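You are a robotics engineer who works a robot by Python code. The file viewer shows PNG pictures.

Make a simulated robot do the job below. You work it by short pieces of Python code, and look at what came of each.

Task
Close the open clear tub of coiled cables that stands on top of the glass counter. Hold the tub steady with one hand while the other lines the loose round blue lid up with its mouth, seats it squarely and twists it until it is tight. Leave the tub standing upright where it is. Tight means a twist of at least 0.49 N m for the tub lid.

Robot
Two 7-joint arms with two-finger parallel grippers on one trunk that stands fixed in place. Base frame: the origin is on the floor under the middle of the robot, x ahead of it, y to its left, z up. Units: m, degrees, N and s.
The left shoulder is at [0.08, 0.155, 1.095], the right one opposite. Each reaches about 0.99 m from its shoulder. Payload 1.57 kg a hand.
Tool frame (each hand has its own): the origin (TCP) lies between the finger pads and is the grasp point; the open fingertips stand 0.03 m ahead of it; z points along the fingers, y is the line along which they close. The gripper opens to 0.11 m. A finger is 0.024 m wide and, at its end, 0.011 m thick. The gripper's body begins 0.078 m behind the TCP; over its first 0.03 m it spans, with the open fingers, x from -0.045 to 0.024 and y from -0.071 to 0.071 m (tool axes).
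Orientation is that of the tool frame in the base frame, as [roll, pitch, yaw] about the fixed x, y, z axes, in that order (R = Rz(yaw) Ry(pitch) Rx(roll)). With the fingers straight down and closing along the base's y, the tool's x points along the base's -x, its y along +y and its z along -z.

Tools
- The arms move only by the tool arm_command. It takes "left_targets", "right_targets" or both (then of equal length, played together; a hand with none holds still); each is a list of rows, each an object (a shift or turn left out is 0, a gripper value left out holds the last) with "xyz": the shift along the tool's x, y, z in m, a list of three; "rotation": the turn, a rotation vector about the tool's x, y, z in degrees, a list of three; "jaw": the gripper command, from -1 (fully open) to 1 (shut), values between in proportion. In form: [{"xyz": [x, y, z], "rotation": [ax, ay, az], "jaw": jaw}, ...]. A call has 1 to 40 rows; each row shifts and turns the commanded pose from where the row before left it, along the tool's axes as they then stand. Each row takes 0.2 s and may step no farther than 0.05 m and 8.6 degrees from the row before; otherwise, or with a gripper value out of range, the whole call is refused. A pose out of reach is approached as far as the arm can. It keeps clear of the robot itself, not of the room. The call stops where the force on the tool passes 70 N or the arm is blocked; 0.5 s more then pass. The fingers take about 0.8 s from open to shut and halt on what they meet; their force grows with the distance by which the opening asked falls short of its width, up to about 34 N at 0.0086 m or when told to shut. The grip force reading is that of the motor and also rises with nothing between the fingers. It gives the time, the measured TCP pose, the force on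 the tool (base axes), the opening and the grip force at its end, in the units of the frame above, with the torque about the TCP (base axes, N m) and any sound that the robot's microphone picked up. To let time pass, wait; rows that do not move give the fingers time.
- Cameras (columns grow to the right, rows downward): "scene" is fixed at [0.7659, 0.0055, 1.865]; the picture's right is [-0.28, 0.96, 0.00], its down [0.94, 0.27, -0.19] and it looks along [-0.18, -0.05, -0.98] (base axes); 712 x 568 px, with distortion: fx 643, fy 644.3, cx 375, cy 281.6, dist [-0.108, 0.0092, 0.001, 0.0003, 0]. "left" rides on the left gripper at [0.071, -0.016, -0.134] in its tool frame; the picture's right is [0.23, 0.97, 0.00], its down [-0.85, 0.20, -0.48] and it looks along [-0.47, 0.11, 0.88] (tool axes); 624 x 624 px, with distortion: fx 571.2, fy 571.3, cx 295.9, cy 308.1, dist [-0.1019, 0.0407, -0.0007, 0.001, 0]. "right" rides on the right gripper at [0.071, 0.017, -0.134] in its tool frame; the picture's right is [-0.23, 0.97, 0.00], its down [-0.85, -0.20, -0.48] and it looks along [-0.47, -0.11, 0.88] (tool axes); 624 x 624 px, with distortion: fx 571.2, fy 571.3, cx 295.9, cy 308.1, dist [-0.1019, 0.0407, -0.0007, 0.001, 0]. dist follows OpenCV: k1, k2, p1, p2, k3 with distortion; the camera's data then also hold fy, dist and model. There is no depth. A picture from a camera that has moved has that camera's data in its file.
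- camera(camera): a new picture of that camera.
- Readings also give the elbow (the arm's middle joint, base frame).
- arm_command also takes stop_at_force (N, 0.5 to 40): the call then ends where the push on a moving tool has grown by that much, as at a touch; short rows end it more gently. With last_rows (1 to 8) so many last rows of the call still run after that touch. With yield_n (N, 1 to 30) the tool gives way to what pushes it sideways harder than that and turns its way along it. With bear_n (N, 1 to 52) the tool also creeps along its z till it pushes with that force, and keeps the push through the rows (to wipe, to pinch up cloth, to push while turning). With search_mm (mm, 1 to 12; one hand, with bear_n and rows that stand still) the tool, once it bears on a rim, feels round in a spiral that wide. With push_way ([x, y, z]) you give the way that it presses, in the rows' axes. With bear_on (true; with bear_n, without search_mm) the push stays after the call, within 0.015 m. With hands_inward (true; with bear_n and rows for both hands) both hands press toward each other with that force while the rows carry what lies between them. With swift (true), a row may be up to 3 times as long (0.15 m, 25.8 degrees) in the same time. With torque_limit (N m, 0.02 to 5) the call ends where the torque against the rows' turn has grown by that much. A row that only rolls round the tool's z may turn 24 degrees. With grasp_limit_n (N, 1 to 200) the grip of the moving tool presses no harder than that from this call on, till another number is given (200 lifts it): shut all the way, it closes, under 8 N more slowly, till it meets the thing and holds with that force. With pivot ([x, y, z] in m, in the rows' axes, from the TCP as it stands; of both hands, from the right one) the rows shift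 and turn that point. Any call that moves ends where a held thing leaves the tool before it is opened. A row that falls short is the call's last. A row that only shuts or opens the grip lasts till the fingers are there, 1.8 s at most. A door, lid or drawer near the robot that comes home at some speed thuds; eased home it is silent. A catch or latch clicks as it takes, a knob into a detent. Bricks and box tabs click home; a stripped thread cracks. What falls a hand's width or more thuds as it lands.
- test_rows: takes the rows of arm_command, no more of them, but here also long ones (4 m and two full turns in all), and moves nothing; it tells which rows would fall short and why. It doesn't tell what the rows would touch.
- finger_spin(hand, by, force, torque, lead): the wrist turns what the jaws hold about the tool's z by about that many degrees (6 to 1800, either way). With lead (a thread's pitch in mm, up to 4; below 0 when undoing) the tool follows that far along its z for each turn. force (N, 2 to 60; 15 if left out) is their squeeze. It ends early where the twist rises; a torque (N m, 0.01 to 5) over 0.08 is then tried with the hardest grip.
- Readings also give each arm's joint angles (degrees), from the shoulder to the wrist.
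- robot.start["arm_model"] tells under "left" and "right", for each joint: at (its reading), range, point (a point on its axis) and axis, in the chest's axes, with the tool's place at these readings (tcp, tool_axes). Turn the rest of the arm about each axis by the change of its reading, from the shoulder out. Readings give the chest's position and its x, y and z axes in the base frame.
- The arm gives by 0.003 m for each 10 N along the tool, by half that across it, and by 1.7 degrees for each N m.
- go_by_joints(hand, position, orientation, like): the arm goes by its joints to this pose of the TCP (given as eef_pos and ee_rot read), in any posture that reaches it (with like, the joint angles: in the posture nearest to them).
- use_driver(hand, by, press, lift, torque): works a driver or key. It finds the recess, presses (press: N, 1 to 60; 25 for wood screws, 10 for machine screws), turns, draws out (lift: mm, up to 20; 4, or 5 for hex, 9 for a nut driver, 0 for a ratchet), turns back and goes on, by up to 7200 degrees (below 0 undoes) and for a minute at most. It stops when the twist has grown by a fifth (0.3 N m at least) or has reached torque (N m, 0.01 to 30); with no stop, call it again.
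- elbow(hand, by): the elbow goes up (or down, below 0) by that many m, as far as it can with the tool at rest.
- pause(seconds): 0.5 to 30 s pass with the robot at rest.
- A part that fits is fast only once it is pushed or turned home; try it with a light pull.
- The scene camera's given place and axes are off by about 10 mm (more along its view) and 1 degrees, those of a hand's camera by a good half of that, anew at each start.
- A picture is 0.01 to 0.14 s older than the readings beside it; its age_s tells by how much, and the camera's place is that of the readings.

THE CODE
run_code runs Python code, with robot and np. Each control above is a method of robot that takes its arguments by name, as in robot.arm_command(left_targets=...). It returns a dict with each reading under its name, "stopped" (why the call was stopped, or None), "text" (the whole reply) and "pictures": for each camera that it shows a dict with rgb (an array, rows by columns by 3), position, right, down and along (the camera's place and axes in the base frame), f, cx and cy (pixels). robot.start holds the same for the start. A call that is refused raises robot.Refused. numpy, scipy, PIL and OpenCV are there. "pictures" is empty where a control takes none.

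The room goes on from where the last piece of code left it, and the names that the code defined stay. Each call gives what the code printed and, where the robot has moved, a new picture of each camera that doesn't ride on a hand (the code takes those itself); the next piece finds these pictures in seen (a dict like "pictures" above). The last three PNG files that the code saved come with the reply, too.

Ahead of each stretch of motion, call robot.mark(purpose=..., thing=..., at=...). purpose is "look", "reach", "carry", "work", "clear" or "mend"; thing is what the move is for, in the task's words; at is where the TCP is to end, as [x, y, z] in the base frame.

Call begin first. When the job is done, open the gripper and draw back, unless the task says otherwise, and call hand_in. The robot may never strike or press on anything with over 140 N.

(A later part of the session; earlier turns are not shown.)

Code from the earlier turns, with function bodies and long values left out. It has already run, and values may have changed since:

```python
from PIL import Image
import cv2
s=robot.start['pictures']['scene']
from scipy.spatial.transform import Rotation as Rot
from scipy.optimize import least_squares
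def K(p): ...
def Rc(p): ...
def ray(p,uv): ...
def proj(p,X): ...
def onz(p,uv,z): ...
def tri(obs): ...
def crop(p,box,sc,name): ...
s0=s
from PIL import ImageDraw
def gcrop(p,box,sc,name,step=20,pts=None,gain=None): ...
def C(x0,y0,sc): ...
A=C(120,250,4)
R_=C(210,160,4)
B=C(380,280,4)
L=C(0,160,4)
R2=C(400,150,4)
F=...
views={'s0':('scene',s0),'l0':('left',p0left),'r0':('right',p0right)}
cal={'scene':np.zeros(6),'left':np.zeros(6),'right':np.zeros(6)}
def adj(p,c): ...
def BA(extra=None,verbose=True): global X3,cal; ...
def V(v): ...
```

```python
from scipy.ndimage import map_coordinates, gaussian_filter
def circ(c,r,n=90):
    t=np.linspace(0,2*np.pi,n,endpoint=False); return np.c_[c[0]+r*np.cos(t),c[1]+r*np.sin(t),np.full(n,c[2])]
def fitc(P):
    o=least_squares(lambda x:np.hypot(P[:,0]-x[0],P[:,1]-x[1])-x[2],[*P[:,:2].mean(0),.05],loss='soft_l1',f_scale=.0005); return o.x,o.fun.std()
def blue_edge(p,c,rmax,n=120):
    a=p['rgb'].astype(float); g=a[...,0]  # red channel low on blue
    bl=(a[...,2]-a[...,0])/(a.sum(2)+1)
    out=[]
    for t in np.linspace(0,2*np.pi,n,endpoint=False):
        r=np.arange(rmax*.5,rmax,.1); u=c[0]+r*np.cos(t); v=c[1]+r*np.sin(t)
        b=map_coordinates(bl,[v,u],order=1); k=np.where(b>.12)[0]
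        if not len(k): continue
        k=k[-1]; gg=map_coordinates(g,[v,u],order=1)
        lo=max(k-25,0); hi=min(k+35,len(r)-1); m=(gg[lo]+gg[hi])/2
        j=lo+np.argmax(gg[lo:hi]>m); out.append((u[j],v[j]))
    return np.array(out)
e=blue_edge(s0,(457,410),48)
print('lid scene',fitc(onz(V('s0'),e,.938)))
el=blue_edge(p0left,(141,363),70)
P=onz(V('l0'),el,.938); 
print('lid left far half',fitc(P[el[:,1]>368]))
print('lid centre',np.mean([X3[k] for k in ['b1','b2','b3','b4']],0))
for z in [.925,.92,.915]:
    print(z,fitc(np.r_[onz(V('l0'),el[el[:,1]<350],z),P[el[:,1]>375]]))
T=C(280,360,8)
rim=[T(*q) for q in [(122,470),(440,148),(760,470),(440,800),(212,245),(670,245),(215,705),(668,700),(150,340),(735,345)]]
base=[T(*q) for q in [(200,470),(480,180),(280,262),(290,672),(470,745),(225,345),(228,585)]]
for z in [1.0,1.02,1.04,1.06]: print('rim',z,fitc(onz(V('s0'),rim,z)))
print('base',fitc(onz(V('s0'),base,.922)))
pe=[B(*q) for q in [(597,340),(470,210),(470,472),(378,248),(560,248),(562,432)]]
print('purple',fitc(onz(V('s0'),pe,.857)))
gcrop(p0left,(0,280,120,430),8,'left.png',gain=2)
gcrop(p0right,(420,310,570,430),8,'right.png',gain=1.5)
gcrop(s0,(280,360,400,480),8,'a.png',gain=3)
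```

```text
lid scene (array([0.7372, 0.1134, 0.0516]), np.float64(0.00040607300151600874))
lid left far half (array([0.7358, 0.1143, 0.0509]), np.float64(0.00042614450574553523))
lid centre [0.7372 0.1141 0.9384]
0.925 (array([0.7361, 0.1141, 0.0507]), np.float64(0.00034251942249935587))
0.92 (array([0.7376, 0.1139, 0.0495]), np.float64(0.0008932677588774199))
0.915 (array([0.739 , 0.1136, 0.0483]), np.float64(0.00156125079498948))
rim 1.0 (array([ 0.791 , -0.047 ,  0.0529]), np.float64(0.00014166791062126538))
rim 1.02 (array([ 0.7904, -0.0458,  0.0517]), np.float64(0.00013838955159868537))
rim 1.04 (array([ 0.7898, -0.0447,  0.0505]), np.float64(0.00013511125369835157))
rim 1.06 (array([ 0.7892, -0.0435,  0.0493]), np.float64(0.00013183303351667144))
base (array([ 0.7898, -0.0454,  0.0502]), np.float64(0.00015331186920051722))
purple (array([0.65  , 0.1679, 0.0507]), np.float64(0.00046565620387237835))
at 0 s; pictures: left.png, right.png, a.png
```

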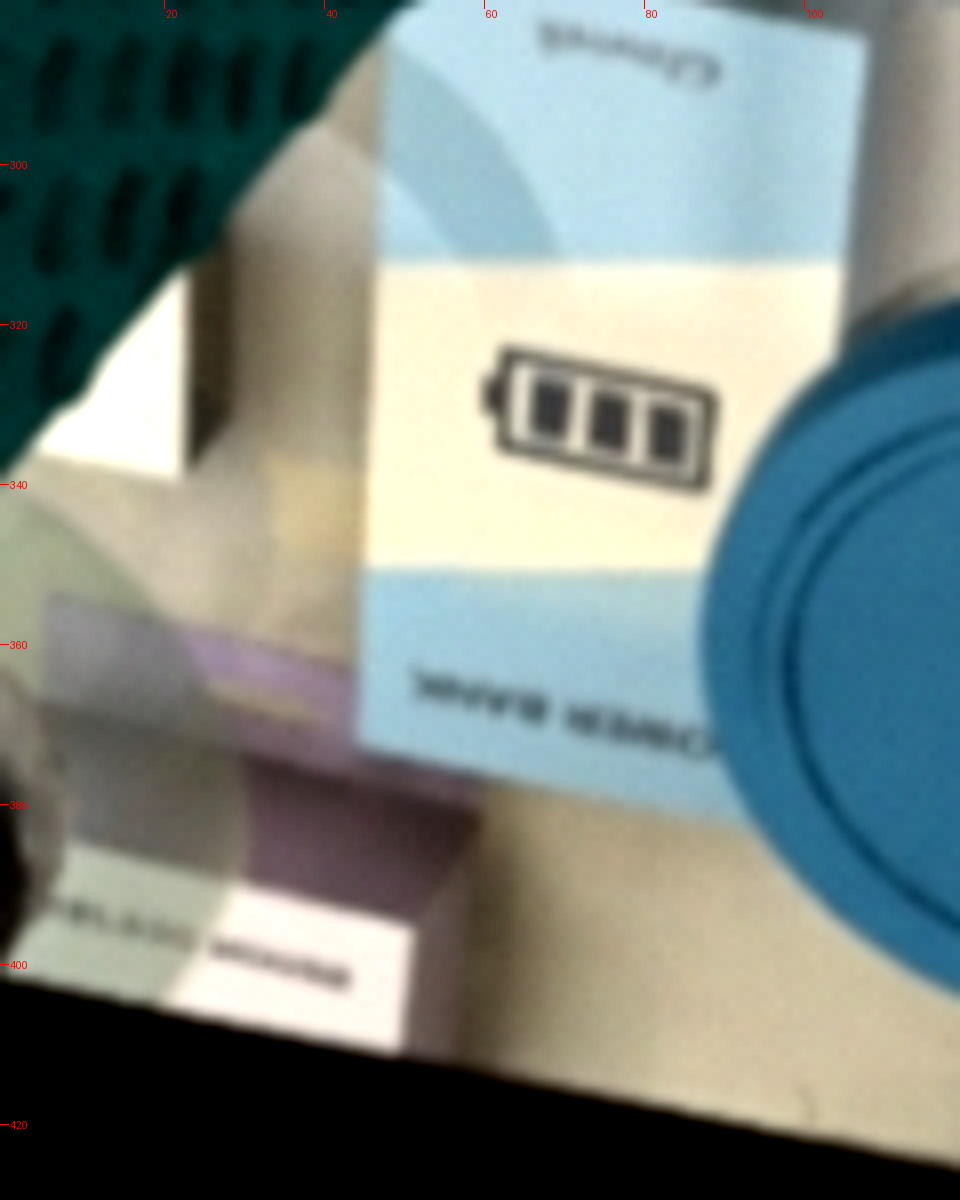

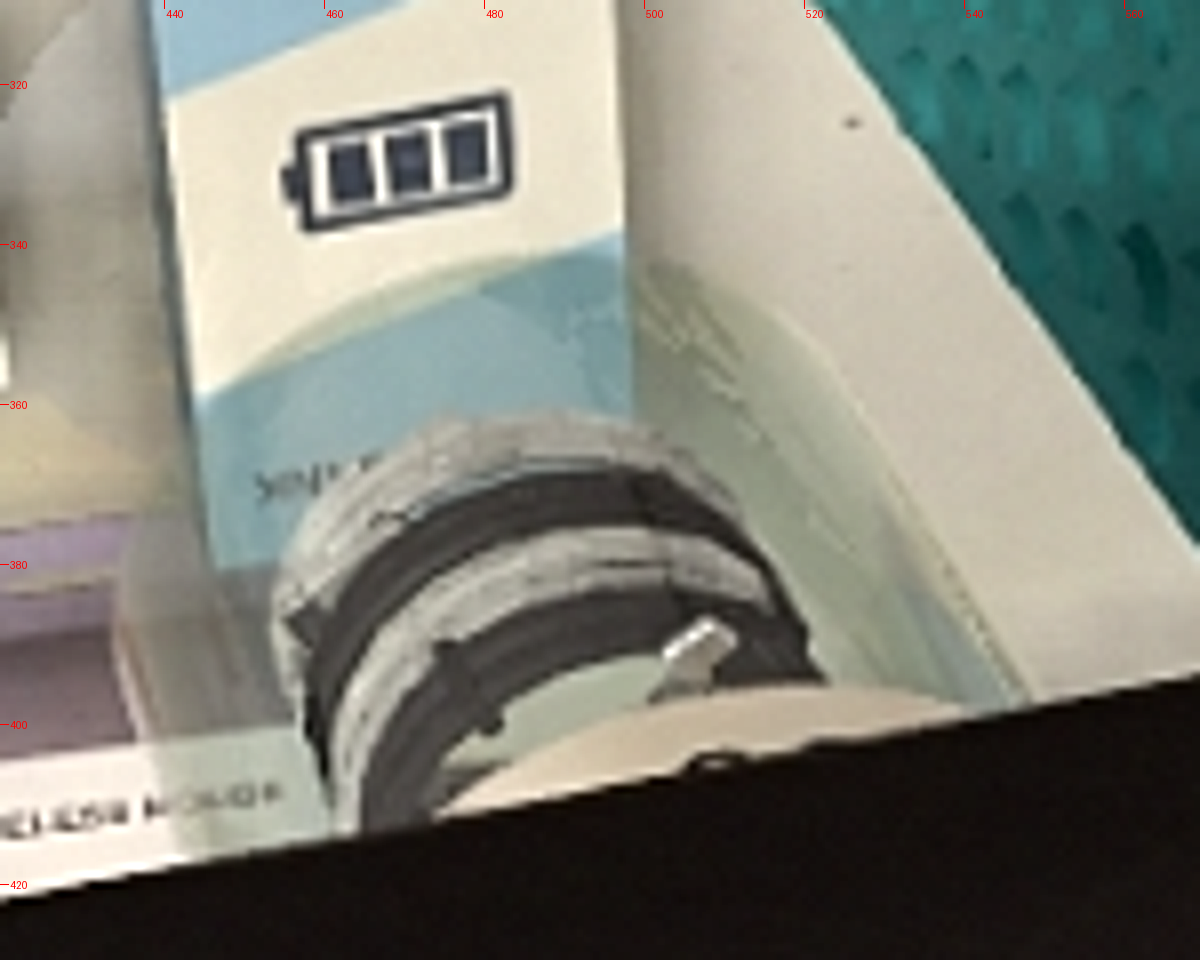

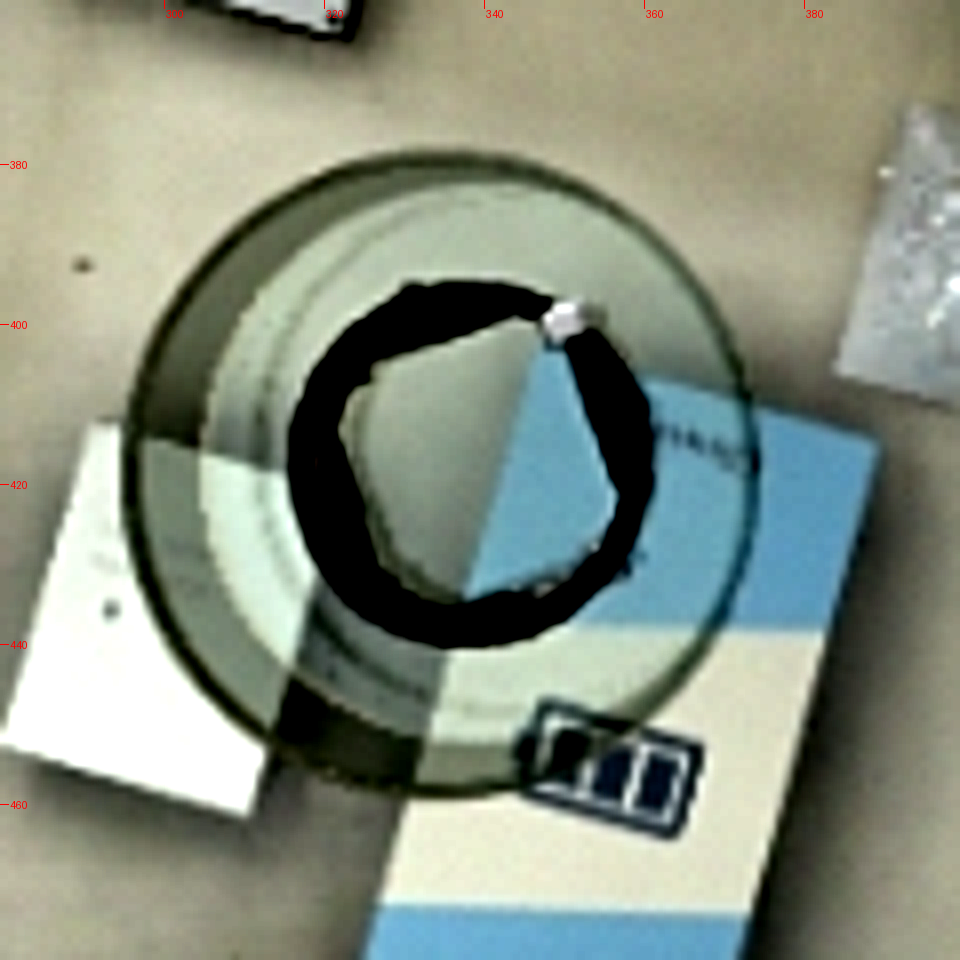

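```python
last=robot.start
def pose(h,r=None):
    r=r or last
    return np.array(r[h+'_eef_pos'],float),Rot.from_euler('xyz',r[h+'_ee_rot'],degrees=True).as_matrix()
def Rside(psi,p):
    a,b=np.radians([psi,p]); z=np.array([np.cos(a)*np.cos(b),np.sin(a)*np.cos(b),-np.sin(b)]); x=np.array([np.cos(a)*np.sin(b),np.sin(a)*np.sin(b),np.cos(b)])
    return np.c_[x,np.cross(z,x),z]
def Rtop(az,tau):
    a,b=np.radians([az,tau]); u=np.array([np.cos(a),np.sin(a),0]); Z=np.array([0,0,1.])
    z=-(np.sin(b)*u+np.cos(b)*Z); x=np.cos(b)*u-np.sin(b)*Z
    return np.c_[x,np.cross(z,x),z]
def torows(start,poses,jaws=None):
    p,R=start; out=[]
    for i,(q,S) in enumerate(poses):
        d={'xyz':(R.T@(q-p)).tolist(),'rotation':np.degrees(Rot.from_matrix(R.T@S).as_rotvec()).tolist()}
        if jaws is not None and jaws[i] is not None: d['jaw']=jaws[i]
        out.append(d); p,R=q,S
    return out
def tst(h,poses):
    try:
        r=robot.test_rows(**{h+'_targets':torows(pose(h),poses)}); return r['text']
    except robot.Refused as e: return 'REF '+str(e)
tub=np.array([.79,-.045,0]); 
for h in ['left','right']:
    print(h,'vertical',tst(h,[(tub+[0,0,1.085],Rtop(180,0))]))
for tau in [15,20]:
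    ps=[]
    for az in [180,200,210,220,230,200,170,140,120,110,100,90]:
        R=Rtop(az,tau); ps.append((tub+[0,0,1.062]-R[:,2]*.025,R))
    print(tau,tst('left',ps))
for psi in [45,60,75]:
    R=Rside(psi,15); g=tub+[0,0,.975]
    print(psi,tst('right',[(g-R[:,2]*.13+[0,0,.05],R),(g-R[:,2]*.09,R),(g,R)]))
```

```text
left vertical left hand would fall short: row 1 (row 1: the arm is stretched; short by 0.041 m and 0.0 degrees; no clear posture reaches the last pose from here; it does with the tool turned by [0.0, -30.0, 0.0] degrees about the base axes)
right vertical right hand would fall short: row 1 (row 1: the arm is stretched; short by 0.015 m and 0.0 degrees; no clear posture reaches the last pose from here; it does with the tool turned by [21.0, -21.0, 0.0] degrees about the base axes)
15 left hand would fall short: row 12 (row 12: the arm is stretched; short by 0.004 m and 7.0 degrees; no clear posture reaches the last pose from here; it does with the tool turned by [0.0, -29.0, 8.0] degrees about the base axes)
20 left hand would fall short: row 12 (row 12: the arm is stretched; short by 0.001 m and 3.0 degrees; no clear posture reaches the last pose from here; it does with the tool turned by [0.0, -14.0, 5.0] degrees about the base axes)
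45 every row is in reach
60 every row is in reach
75 every row is in reach
at 0 s; pictures: scene
```

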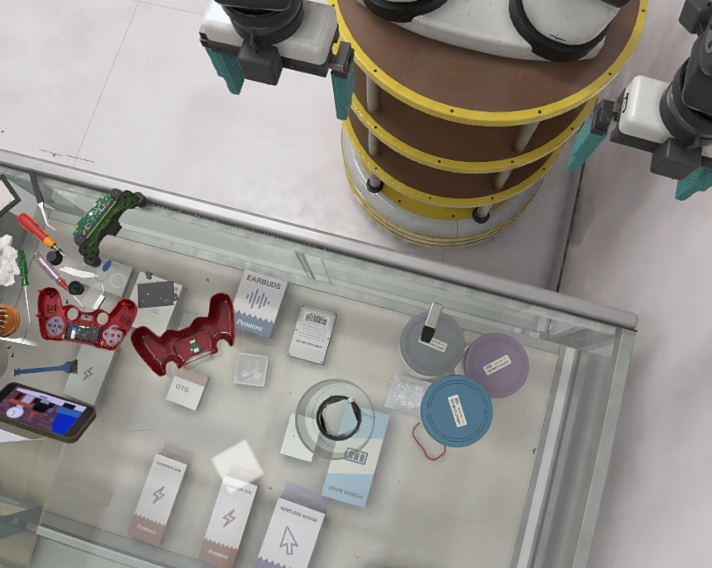

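```python
AM=robot.start['arm_model']; cp=np.array(robot.start['chest position']); cA=np.array(robot.start['chest axes']).T
def fk(h,q):
    m=AM[h]; R=np.eye(3); t=np.zeros(3); pts=[]
    for i in range(7):
        a=np.array(m['axis'][i]); a=a/np.linalg.norm(a); p=np.array(m['point'][i])
        pts.append(cp+cA@(R@p+t))
        Ri=Rot.from_rotvec(a*np.radians(q[i]-m['at'][i])).as_matrix()
        t=R@(p-Ri@p)+t; R=R@Ri
    return cp+cA@(R@np.array(m['tcp'])+t), cA@R@np.array(m['tool_axes']).T, np.array(pts)
def ik(h,p,R,q0):
    rg=np.array(AM[h]['range'])
    def f(q):
        a,b,_=fk(h,q); return np.r_[(a-p)*1000,np.degrees(Rot.from_matrix(b@R.T).as_rotvec())*5,(q-q0)*.02]
    o=least_squares(f,np.clip(q0,rg[:,0]+.1,rg[:,1]-.1),bounds=(rg[:,0],rg[:,1])); return o.x,np.linalg.norm(o.fun[:6])
for h in ['left','right']: print(fk(h,last[h+'_joint angles'])[0],pose(h)[0])
for tau in [15,18,22]:
    q=np.array(last['left_joint angles']); print('tau',tau)
    for az in [180,210,225,210,180,160,140,120,105]:
        R=Rtop(az,tau); q,e=ik('left',tub+[0,0,1.062]-R[:,2]*.025,R,q); print(az,q.round(0),round(e,1),fk('left',q)[2][3])
def interp(a,b,t):
    return a[0]+(b[0]-a[0])*t, a[1]@Rot.from_rotvec(Rot.from_matrix(a[1].T@b[1]).as_rotvec()*t).as_matrix()
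for psi in [45,60,75]:
    R=Rside(psi,15); g=tub+[0,0,.975]; q=np.array(last['right_joint angles']); print('psi',psi)
    w=(g-R[:,2]*.13+[0,0,.06],R)
    for t in np.linspace(0,1,11)[1:]:
        q,e=ik('right',*interp(pose('right'),w,t),q)
    print(q.round(0),round(e,1),fk('right',q)[2][[3,5]].ravel())
    q,e=ik('right',g,R,q);print(q.round(0),round(e,1),fk('right',q)[2][[3,5]].ravel())
print('shell',onz(V('s0'),[A(400,172),A(458,230),A(452,385),A(165,505),A(45,340)],.945))
```

```text
[0.4671 0.2031 1.2559] [0.4709 0.2039 1.2537]
[ 0.4794 -0.1717  1.265 ] [ 0.4824 -0.1718  1.2625]
tau 15
180 [-20.  52.  -1.  48. -13.  70.  22.] 0.0 [0.3917 0.0743 1.3223]
210 [-25.  58.  -8.  36. -13.  79.  52.] 0.0 [0.4027 0.0404 1.2901]
225 [-25.  66. -10.  21. -13.  90.  65.] 0.0 [0.4213 0.0255 1.2432]
210 [-25.  58.  -7.  36. -14.  79.  52.] 0.0 [0.4031 0.0414 1.29  ]
180 [-20.  52.   1.  48. -15.  70.  23.] 0.0 [0.3928 0.0772 1.3218]
160 [-15.  51.   7.  49. -15.  68.   2.] 0.0 [0.3965 0.0996 1.3232]
140 [-11.  53.  13.  46. -14.  71. -20.] 0.0 [0.4069 0.1156 1.3114]
120 [ -9.  57.  18.  37. -14.  79. -41.] 0.0 [0.4231 0.1189 1.2853]
105 [-10.  64.  20.  23. -14.  89. -58.] 0.0 [0.44   0.1035 1.2463]
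tau 18
180 [-21.  49.  -2.  54. -15.  64.  24.] 0.0 [0.3803 0.0779 1.3385]
210 [-27.  56. -10.  43. -15.  74.  53.] 0.0 [0.3912 0.0376 1.3065]
225 [-27.  62. -12.  30. -14.  85.  66.] 0.0 [0.4084 0.0215 1.2671]
210 [-26.  56.  -9.  43. -15.  74.  54.] 0.0 [0.3916 0.0386 1.3064]
180 [-20.  49.   0.  54. -16.  64.  24.] 0.0 [0.3814 0.0807 1.338 ]
160 [-14.  48.   8.  55. -15.  62.   3.] 0.0 [0.3861 0.1082 1.3389]
140 [ -9.  50.  15.  52. -14.  65. -19.] 0.0 [0.3983 0.1289 1.3259]
120 [ -6.  55.  20.  43. -14.  73. -41.] 0.0 [0.4167 0.1359 1.2988]
105 [ -7.  61.  23.  31. -14.  83. -57.] 0.0 [0.4345 0.1247 1.2641]
tau 22
180 [-22.  46.  -3.  61. -17.  56.  26.] 0.0 [0.3663 0.0809 1.3557]
210 [-29.  53. -12.  49. -17.  69.  56.] 0.0 [0.3775 0.0325 1.3228]
225 [-30.  60. -15.  37. -16.  79.  69.] 0.0 [0.3951 0.014  1.2853]
210 [-29.  53. -11.  49. -18.  69.  56.] 0.0 [0.3779 0.0335 1.3228]
180 [-21.  46.  -1.  61. -18.  56.  27.] 0.0 [0.3675 0.084  1.3553]
160 [-14.  45.   8.  62. -16.  55.   4.] 0.0 [0.3736 0.1184 1.3555]
140 [ -7.  47.  17.  59. -14.  58. -19.] 0.0 [0.3881 0.1456 1.3406]
120 [ -3.  52.  24.  50. -13.  67. -41.] 0.0 [0.4094 0.1571 1.3111]
105 [ -3.  58.  27.  38. -13.  78. -58.] 0.0 [0.4293 0.1484 1.2769]
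psi 45
[ 15.  31.  -2. 112. 102.  56.  32.] 0.0 [ 0.3082 -0.2687  1.3959  0.5352 -0.2998  1.1315]
[  8.  50.   1.  97. 113.  50.  25.] 0.0 [ 0.4025 -0.2324  1.3078  0.624  -0.211   1.0379]
psi 60
[19. 40. -1. 92. 81. 67. 47.] 0.0 [ 0.3462 -0.2914  1.352   0.6099 -0.357   1.1315]
[11. 55.  3. 84. 89. 57. 41.] 0.0 [ 0.4165 -0.2507  1.2762  0.6726 -0.2483  1.0378]
psi 75
[21. 53.  0. 66. 67. 82. 59.] 0.0 [ 0.3933 -0.3046  1.2816  0.6967 -0.393   1.1315]
[12. 62.  3. 66. 71. 70. 53.] 0.0 [ 0.4367 -0.2548  1.2291  0.7292 -0.2717  1.0378]
shell [[ 0.6639 -0.2615  0.945 ]
 [ 0.6787 -0.2343  0.945 ]
 [ 0.7331 -0.2196  0.945 ]
 [ 0.8021 -0.3077  0.945 ]
 [ 0.7575 -0.3698  0.945 ]]
at 0 s; pictures: none, as the robot has not moved
```

```python
from scipy.interpolate import PchipInterpolator
def ang(R,S): return np.degrees(np.linalg.norm(Rot.from_matrix(R.T@S).as_rotvec()))
def ease(n,a=.25):
    t=np.linspace(0,1,n+1)[1:]; v=1/(1-a)
    return np.where(t<a,v*t*t/(2*a),np.where(t>1-a,1-v*(1-t)**2/(2*a),v*(t-a/2)))
def line(a,b,n): return [interp(a,b,t) for t in ease(n)]
def show(r):
    global last; last=r
    print('t',r['time_s'],'stopped',r['stopped'])
    for h in ['left','right']:
        print(h,r[h+'_eef_pos'],r[h+'_ee_rot'],'F',r[h+'_ft_force'],'T',r[h+'_ft_torque'],'w',r[h+'_gripper_width'],'g',r[h+'_grasp_force'],'q',r[h+'_joint angles'])
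def snap(h,key):
    r=robot.camera(camera=h); p=r['pictures'][h]; views[key]=(h,p); Image.fromarray(p['rgb']).save(h+'.png')
    if h!='scene': vpose[key]=pose(h)
    return p
vpose={}
TAU=18
Rr=Rside(45,15); gr=tub+[0,0,.975]; Wr=(gr-Rr[:,2]*.14+[0,0,.08],Rr)
Rl=Rtop(185,TAU); gl=np.array([.737,.114,.932])-Rl[:,2]*.025; Wl=(gl-Rl[:,2]*.11,Rl)
n=24
rr=torows(pose('right'),line(pose('right'),Wr,n)); lr=torows(pose('left'),line(pose('left'),Wl,n))
t=robot.test_rows(left_targets=lr,right_targets=rr)['text']; print(t, ang(pose('right')[1],Rr))
if 'every row' in t:
    robot.mark(purpose='reach',thing='clear tub (right hand) and blue lid (left hand)',at=Wr[0].tolist())
    show(robot.arm_command(left_targets=lr,right_targets=rr))
    print(Wl[0],Wr[0],ang(pose('left')[1],Rl),ang(pose('right')[1],Rr))
    snap('left','l1');snap('right','r1')
```

```text
every row is in reach 144.5681770644322
t 5.9 stopped None
left [0.696, 0.1091, 1.0612] [-179.9, 18.1, -175.2] F [-0.2, 0.3, -0.5] T [0.0, 0.02, 0.01] w 0.1101 g 0.2 q [-9.0, 28.4, -0.3, 91.2, -18.1, 45.2, 23.3]
right [0.6945, -0.1417, 1.0918] [179.6, -75.3, 45.2] F [0.1, -1.0, -0.5] T [-0.03, 0.02, -0.02] w 0.11 g 0.0 q [15.6, 27.5, -2.3, 113.3, 99.8, 56.0, 34.9]
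[0.6954 0.1104 1.0604] [ 0.6944 -0.1406  1.0912] 0.26906105794211926 0.3678903904897333
at 6 s; pictures: scene, left.png, right.png
```

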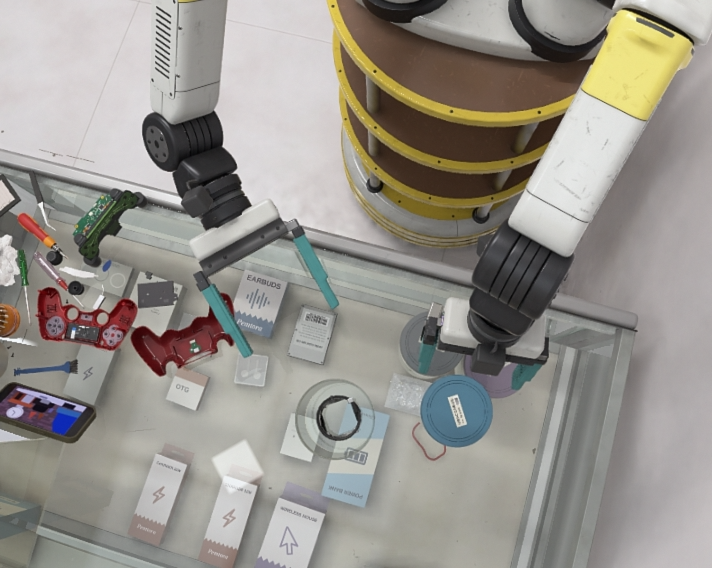

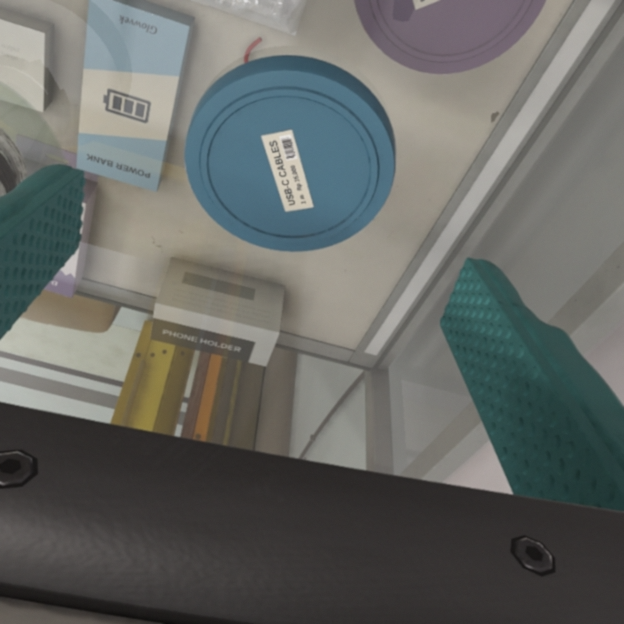

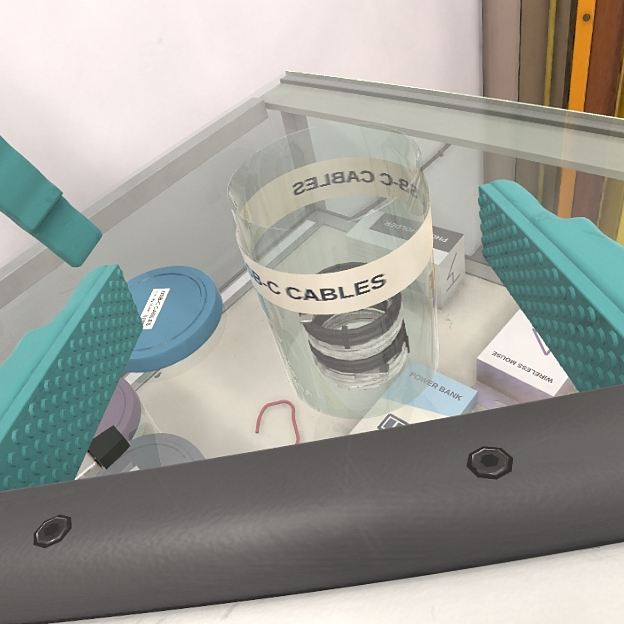

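```python
pl1=views['l1'][1]; pr1=views['r1'][1]; s1=seen['scene']
allX=np.array(list(X3.values()))
gcrop(pl1,(0,0,330,260),4,'left.png',pts=proj(V('l1'),allX))
gcrop(pr1,(230,290,570,470),4,'right.png',pts=proj(V('r1'),allX))
gcrop(pr1,(100,250,240,390),8,'a.png',pts=proj(V('r1'),allX))
```

```text
at 6 s; pictures: left.png, right.png, a.png
```

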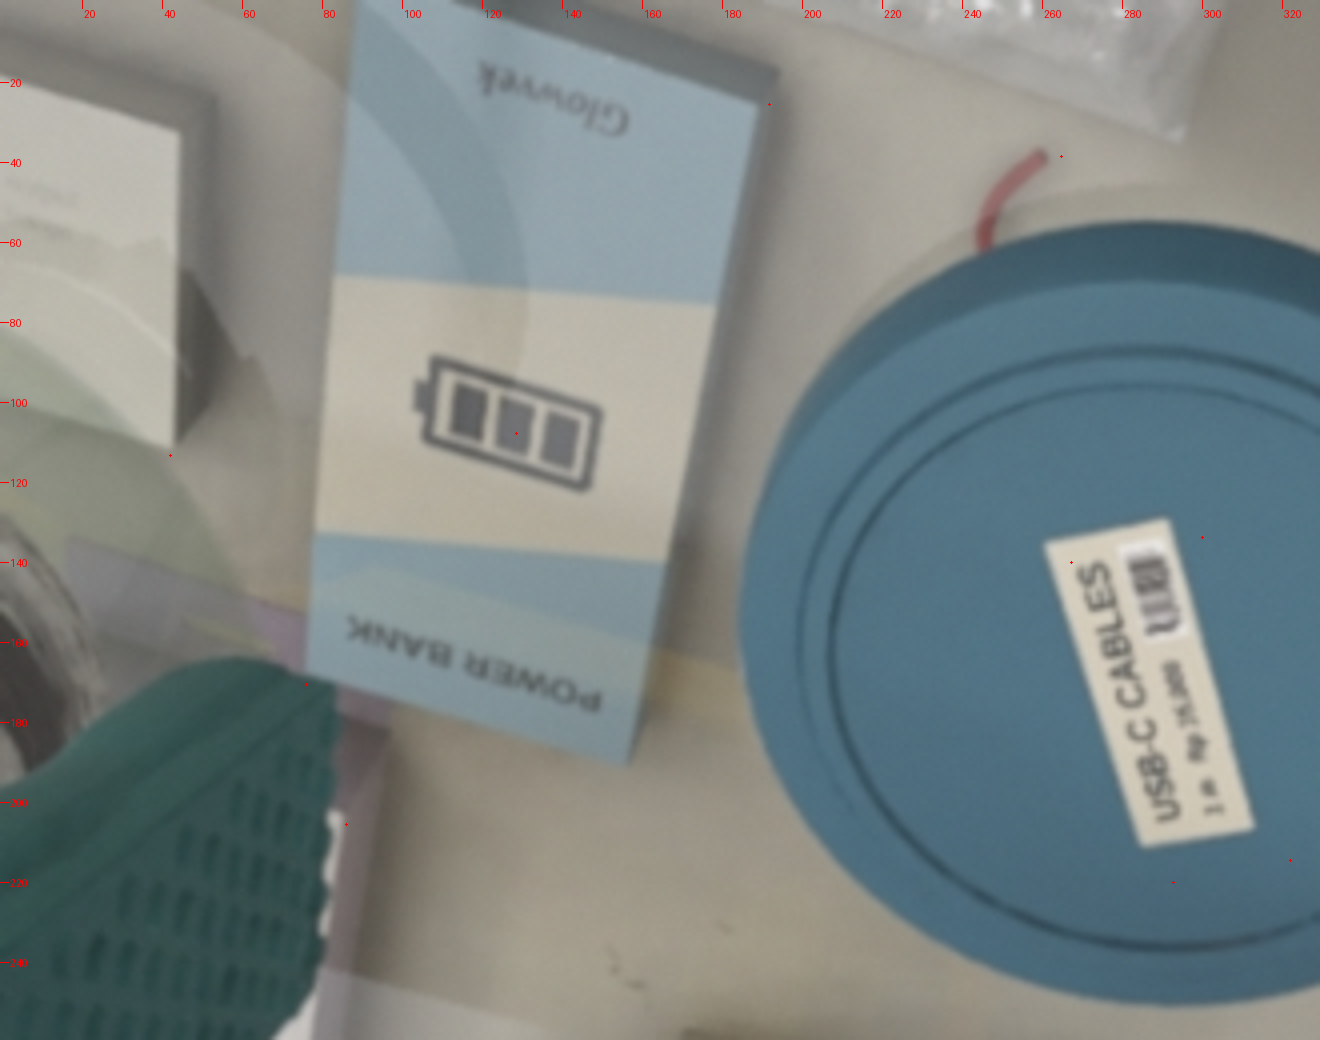

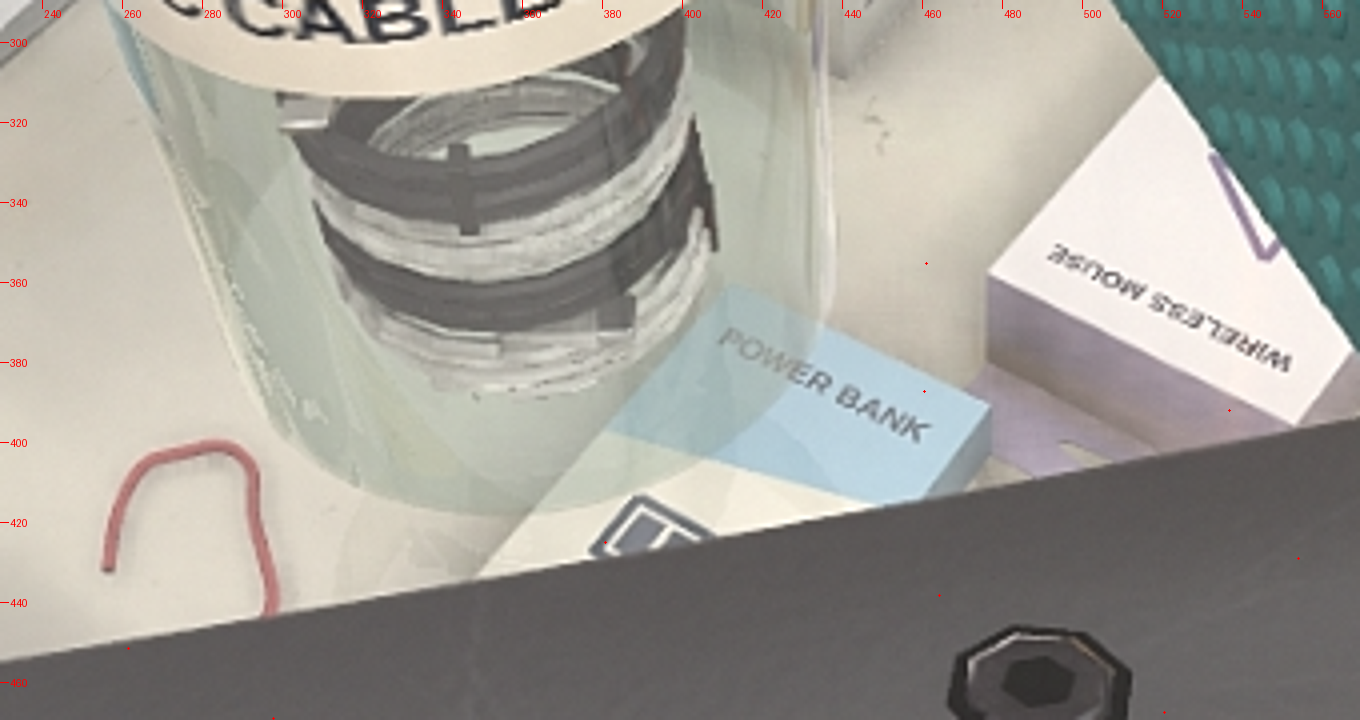

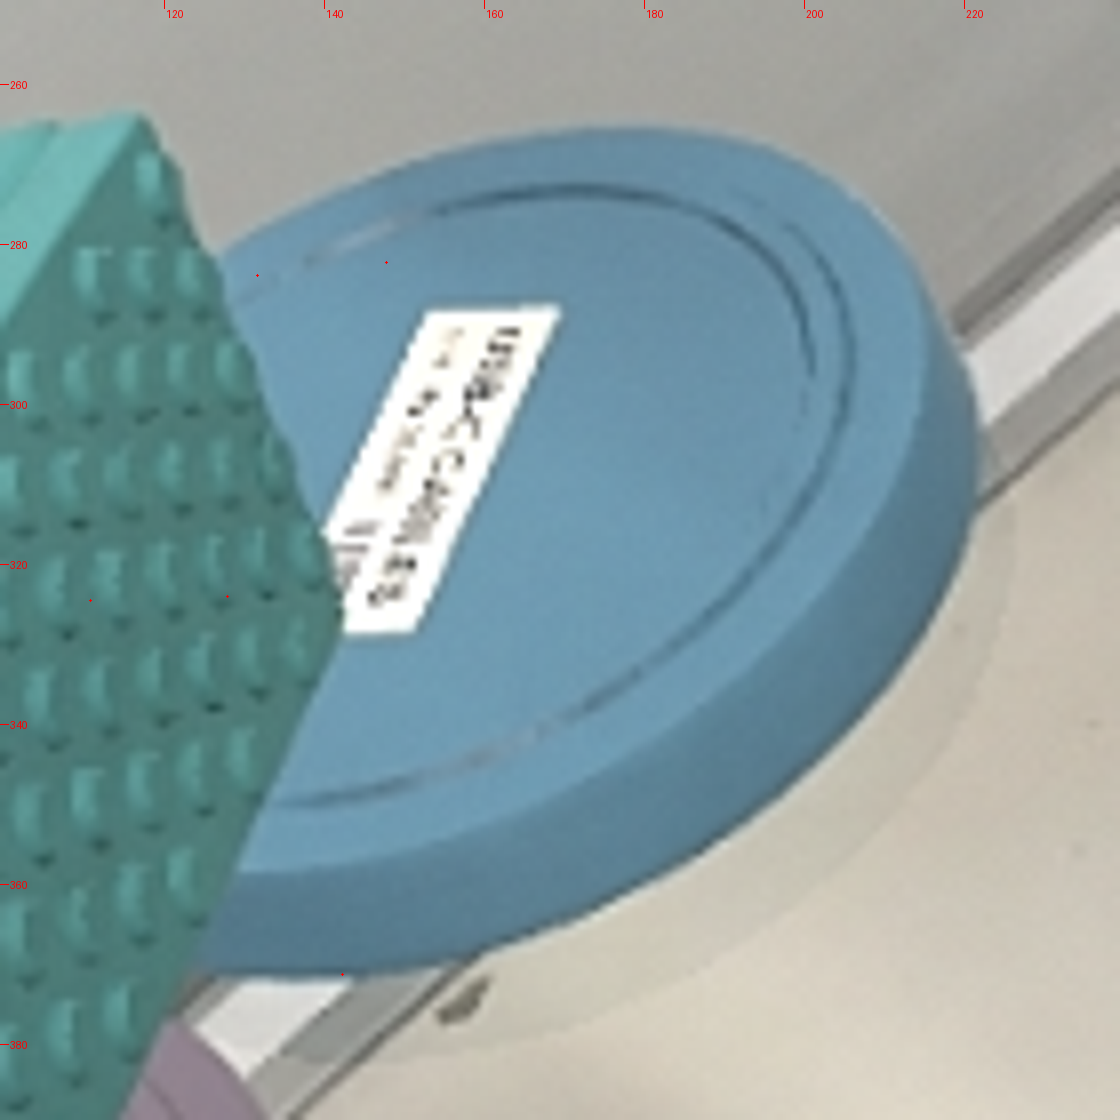

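```python
L1=C(0,0,4);R1=C(230,290,4);R3=C(100,250,8)
for n,q in {'ptr':(759,104),'bat':(514,427),'pbl':(304,674),'wbr':(174,447),'wire':(1043,153),'b1':(1043,543),'b2':(1168,517),'b3':(1256,828),'b4':(1142,848)}.items(): F[n]['l1']=L1(*q)
F['sp3']['l1']=(494,117)
for n,q in {'mtr':(988,270),'mtl':(1297,424),'pbl':(990,407)}.items(): F[n]['r1']=R1(*q)
for n,q in {'b3':(427,310),'b4':(562,305),'b1':(414,632),'sp3':(463,1003)}.items(): F[n]['r1']=R3(*q)
F['pbr']={'s0':A(978,1031),'l1':L1(627,767),'r1':R1(731,281)}
F['wtr']={'r0':R_(819,618),'l1':L1(181,133)}
F['wire2']={'l0':L(730,550),'r1':R1(108,570)}
F['sp4']={'l1':L1(636,986),'r1':R1(877,118)}
F['arrow']={'s0':A(669,1106),'r1':R1(1267,260)}
F['pm1']={'s0':A(1015,898),'l1':L1(665,563),'r1':R1(602,428),'r0':R_(1151,716)}
dv={}
def V(v): return adj(views[v][1],cal[views[v][0]]+dv.get(v,0))
def BA(extra=None,verbose=True,nx=0,x0=[]):
    global cal,X3,dv,xe
    names=[n for n in F if len(F[n])>1]
    X0=np.array([tri([(V(v),np.array(uv)) for v,uv in F[n].items()])[0] for n in names])
    cams=['scene','left','right']; hv=[v for v in views if views[v][0]!='scene']
    sig=np.r_[[.008,.008,.014],[np.radians(.8)]*3,[.004]*3,[np.radians(.45)]*3,[.004]*3,[np.radians(.45)]*3,([.0005]*3+[np.radians(.1)]*3)*len(hv)]
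    m=len(sig)
    idx={v:[i for i,n in enumerate(names) if v in F[n]] for v in views}
    uvs={v:np.array([F[names[i]][v] for i in idx[v]]) for v in views}
    def res(x):
        c={k:x[6*i:6*i+6] for i,k in enumerate(cams+hv)}; X=x[m+nx:].reshape(-1,3)
        r=[x[:m]/sig]; cv={v:adj(p,c[k]+c.get(v,0)) for v,(k,p) in views.items()}
        for v in views:
            if idx[v]: r.append(((proj(cv[v],X[idx[v]])-uvs[v])/.5).ravel())
        if extra: r.append(extra(c,cv,dict(zip(names,X)),x[m:m+nx]))
        return np.concatenate(r)
    o=least_squares(res,np.r_[np.concatenate([cal[k] for k in cams]),np.zeros(6*len(hv)),x0,X0.ravel()],loss='soft_l1',f_scale=2,x_scale=0.01)
    cal={k:o.x[6*i:6*i+6] for i,k in enumerate(cams)}; X3=dict(zip(names,o.x[m+nx:].reshape(-1,3))); xe=o.x[m:m+nx]
    dv={k:o.x[18+6*i:24+6*i] for i,k in enumerate(hv)}
    cov=np.linalg.inv(o.jac.T@o.jac); sd=np.sqrt(np.diag(cov)); print('cost',o.cost,len(o.fun)-len(o.x))
    for i,k in enumerate(cams): print(k,cal[k][:3]*1000,np.degrees(cal[k][3:]),'sd',sd[6*i:6*i+3]*1000)
    for k in hv: print(k,(dv[k][:3]*1000).round(1),np.degrees(dv[k][3:]).round(2))
    if nx: print('extra',xe,'sd',(sd[m:m+nx]*1000).round(1))
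    if verbose:
        for i,n in enumerate(names):
            if verbose is True or n in verbose: print(n,X3[n],'sd',(sd[m+nx+3*i:m+nx+3+3*i]*1000).round(1),{v:np.round(proj(V(v),X3[n])[0]-uv,1).tolist() for v,uv in F[n].items()})
    return o
o=BA()
gcrop(pr1,(210,105,450,425),4,'right.png',gain=2)
def two(p,b1,b2,name,gain=None):
    gcrop(p,b1,6,'t1.png',gain=gain);gcrop(p,b2,6,'t2.png',gain=gain); a=Image.open('t1.png');b=Image.open('t2.png'); im=Image.new('RGB',(a.width+b.width,a.height)); im.paste(a,(0,0)); im.paste(b,(a.width,0)); im.save(name)
    import os; os.remove('t1.png'); os.remove('t2.png')
two(pl1,(10,150,110,290),(425,245,525,385),'left.png')
two(pr1,(60,250,160,390),(465,165,565,305),'a.png')
```

```text
cost 21.584725409153148 87
scene [ -8.2244   5.2734 -10.8679] [-0.2475 -0.2804 -1.1691] sd [3.7384 3.8302 3.2697]
left [3.8087 4.8853 9.0633] [-0.1199 -0.4368 -0.0213] sd [1.773  1.5376 2.9435]
right [-3.2905  1.1178  0.7134] [-0.0745 -0.1076 -0.05  ] sd [1.8434 1.206  2.8052]
l0 [ 0.  -0.3  0.2] [-0.02 -0.02  0.01]
r0 [-0.1 -0.   0. ] [-0.02  0.01  0.03]
l1 [ 0.   0.4 -0.1] [ 0.01  0.   -0.01]
r1 [0. 0. 0.] [ 0.01 -0.02 -0.03]
d1 [ 0.7237 -0.1769  0.6918] sd [2.7 1.4 4.8] {'s0': [0.1, 0.0], 'r0': [-0.0, 0.0]}
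d2 [ 0.7233 -0.115   0.6938] sd [2.6 1.4 4.7] {'s0': [-0.1, 0.0], 'r0': [0.1, -0.0]}
d3 [ 0.6774 -0.1767  0.6927] sd [2.6 1.5 4.9] {'s0': [0.1, 0.0], 'r0': [-0.1, 0.0]}
d4 [ 0.6774 -0.1152  0.6943] sd [2.5 1.5 4.7] {'s0': [0.3, -0.0], 'r0': [-0.2, 0.1]}
pem [ 0.7068 -0.2167  0.7106] sd [2.7 1.5 4.7] {'s0': [-0.8, -0.1], 'r0': [0.5, -0.2]}
sp1 [ 0.7914 -0.1563  0.6838] sd [2.9 1.4 4.7] {'s0': [0.2, 0.0], 'r0': [-0.1, 0.1]}
sp2 [ 0.9645 -0.1448  0.6834] sd [3.6 1.5 4.7] {'s0': [0.1, 0.0], 'r0': [-0.1, 0.0]}
wdot [ 0.8629 -0.1265  0.7058] sd [3.1 1.4 4.4] {'s0': [0.1, 0.0], 'r0': [-0.1, 0.0]}
wbl [ 0.897  -0.1419  0.707 ] sd [3.2 1.4 4.5] {'s0': [0.2, 0.0], 'r0': [-0.2, 0.1]}
wbr [ 0.898  -0.0846  0.7052] sd [3.  1.4 4. ] {'s0': [-0.1, -0.1], 'r0': [-0.1, -0.4], 'l0': [0.2, 0.4], 'l1': [-0.1, 0.0]}
ptr [0.7831 0.0296 0.7056] sd [2.5 1.6 4.1] {'s0': [0.2, -0.1], 'r0': [-0.3, -0.2], 'l0': [-0.0, 0.4], 'l1': [-0.0, 0.0]}
bat [ 0.8674 -0.0096  0.7068] sd [2.8 1.6 4. ] {'s0': [-0.0, 0.0], 'r0': [0.1, 0.1], 'l0': [0.4, 0.2], 'l1': [-0.2, -0.2]}
pbl [ 0.9479 -0.052   0.7065] sd [3.1 1.5 3.9] {'s0': [0.0, 0.1], 'r0': [-0.0, 0.4], 'l0': [-0.3, -0.5], 'l1': [0.2, -0.5], 'r1': [0.1, -0.6]}
mtl [ 0.9701 -0.1215  0.7208] sd [3.5 1.4 4.2] {'s0': [-0.4, -0.0], 'r0': [0.3, -0.2], 'r1': [-0.0, -0.0]}
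mtr [ 0.9751 -0.0362  0.7215] sd [3.3 1.6 3.9] {'s0': [0.2, 0.0], 'l0': [-0.1, 0.9], 'r1': [-0.1, 0.5]}
g1 [ 0.754  -0.2914  0.9109] sd [2.6 1.3 3.2] {'s0': [0.2, 0.1], 'r0': [-0.2, 0.1]}
g2 [ 0.7651 -0.2818  0.9123] sd [2.6 1.3 3.2] {'s0': [-0.0, -0.0], 'r0': [0.0, -0.0]}
b1 [0.7352 0.0993 0.9196] sd [1.9 1.7 2.9] {'s0': [-0.0, 0.3], 'l0': [0.1, 0.0], 'l1': [-0.1, -0.1], 'r1': [-0.1, -0.1]}
b2 [0.727  0.1123 0.9197] sd [2.  1.8 3.1] {'s0': [0.1, 0.1], 'l0': [-0.2, -0.2], 'l1': [0.0, 0.1]}
b3 [0.7654 0.1362 0.9198] sd [2.  1.9 2.9] {'s0': [-0.0, 0.0], 'l0': [-0.0, -0.3], 'l1': [-0.0, 0.3], 'r1': [-0.1, 0.2]}
b4 [0.7737 0.1233 0.9195] sd [2.  1.8 2.9] {'s0': [-0.2, 0.1], 'l0': [-0.1, -0.6], 'l1': [0.1, 0.2], 'r1': [0.0, -0.1]}
p1 [0.6705 0.1521 0.8343] sd [2.1 1.9 3.6] {'s0': [-0.2, -0.1], 'l0': [0.1, 0.1]}
p2 [0.6402 0.1863 0.8348] sd [2.  1.9 3.7] {'s0': [0.0, 0.0], 'l0': [-0.0, -0.0]}
p3 [0.6507 0.1954 0.837 ] sd [2.  2.  3.7] {'s0': [0.3, 0.2], 'l0': [-0.2, -0.1]}
p4 [0.6814 0.1622 0.8361] sd [2.1 1.9 3.6] {'s0': [0.0, 0.0], 'l0': [-0.0, -0.0]}
gr1 [0.6491 0.0874 0.8336] sd [2.  1.8 3.7] {'s0': [-0.4, -0.3], 'l0': [0.2, 0.2]}
gr2 [0.663  0.086  0.8355] sd [2.1 1.7 3.6] {'s0': [-0.1, -0.1], 'l0': [0.1, 0.1]}
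wire [0.7823 0.0854 0.6863] sd [2.5 1.8 4.4] {'s0': [0.0, 0.0], 'l0': [-0.2, -0.3], 'l1': [0.1, 0.2]}
sp3 [0.7792 0.2993 0.6866] sd [2.3 2.5 4. ] {'s0': [-0.1, 0.3], 'l0': [-0.1, 0.2], 'l1': [0.1, -0.3], 'r1': [-0.0, -0.2]}
cor [0.5625 0.3633 0.9018] sd [2.1 2.3 3.9] {'s0': [0.0, 0.0], 'l0': [-0.0, -0.0]}
usb [0.6022 0.0592 0.9167] sd [1.8 1.6 3.2] {'s0': [-0.1, -0.2], 'r0': [-0.0, 0.1], 'l0': [0.1, -0.0]}
pbr [0.9493 0.0273 0.7064] sd [3.  1.8 3.9] {'s0': [0.1, -0.1], 'l1': [-0.0, 0.1], 'r1': [0.1, 0.1]}
wtr [ 0.8254 -0.0841  0.704 ] sd [2.8 1.4 4.1] {'r0': [0.0, 0.4], 'l1': [0.1, -0.2]}
wire2 [0.79   0.1268 0.6867] sd [2.3 2.  3.8] {'l0': [-0.0, -0.1], 'r1': [0.0, -0.1]}
sp4 [1.0403 0.0366 0.6831] sd [3.7 1.9 4.2] {'l1': [-0.0, 0.2], 'r1': [-0.0, 0.2]}
arrow [ 1.013  -0.0943  0.7218] sd [3.6 1.5 4.1] {'s0': [-0.2, 0.0], 'r1': [-0.1, 0.0]}
pm1 [0.8896 0.0279 0.7076] sd [2.8 1.7 3.9] {'s0': [-0.0, -0.2], 'l1': [-0.1, 0.2], 'r1': [0.3, 0.0], 'r0': [0.4, -0.4]}
at 6 s; pictures: right.png, left.png, a.png
```

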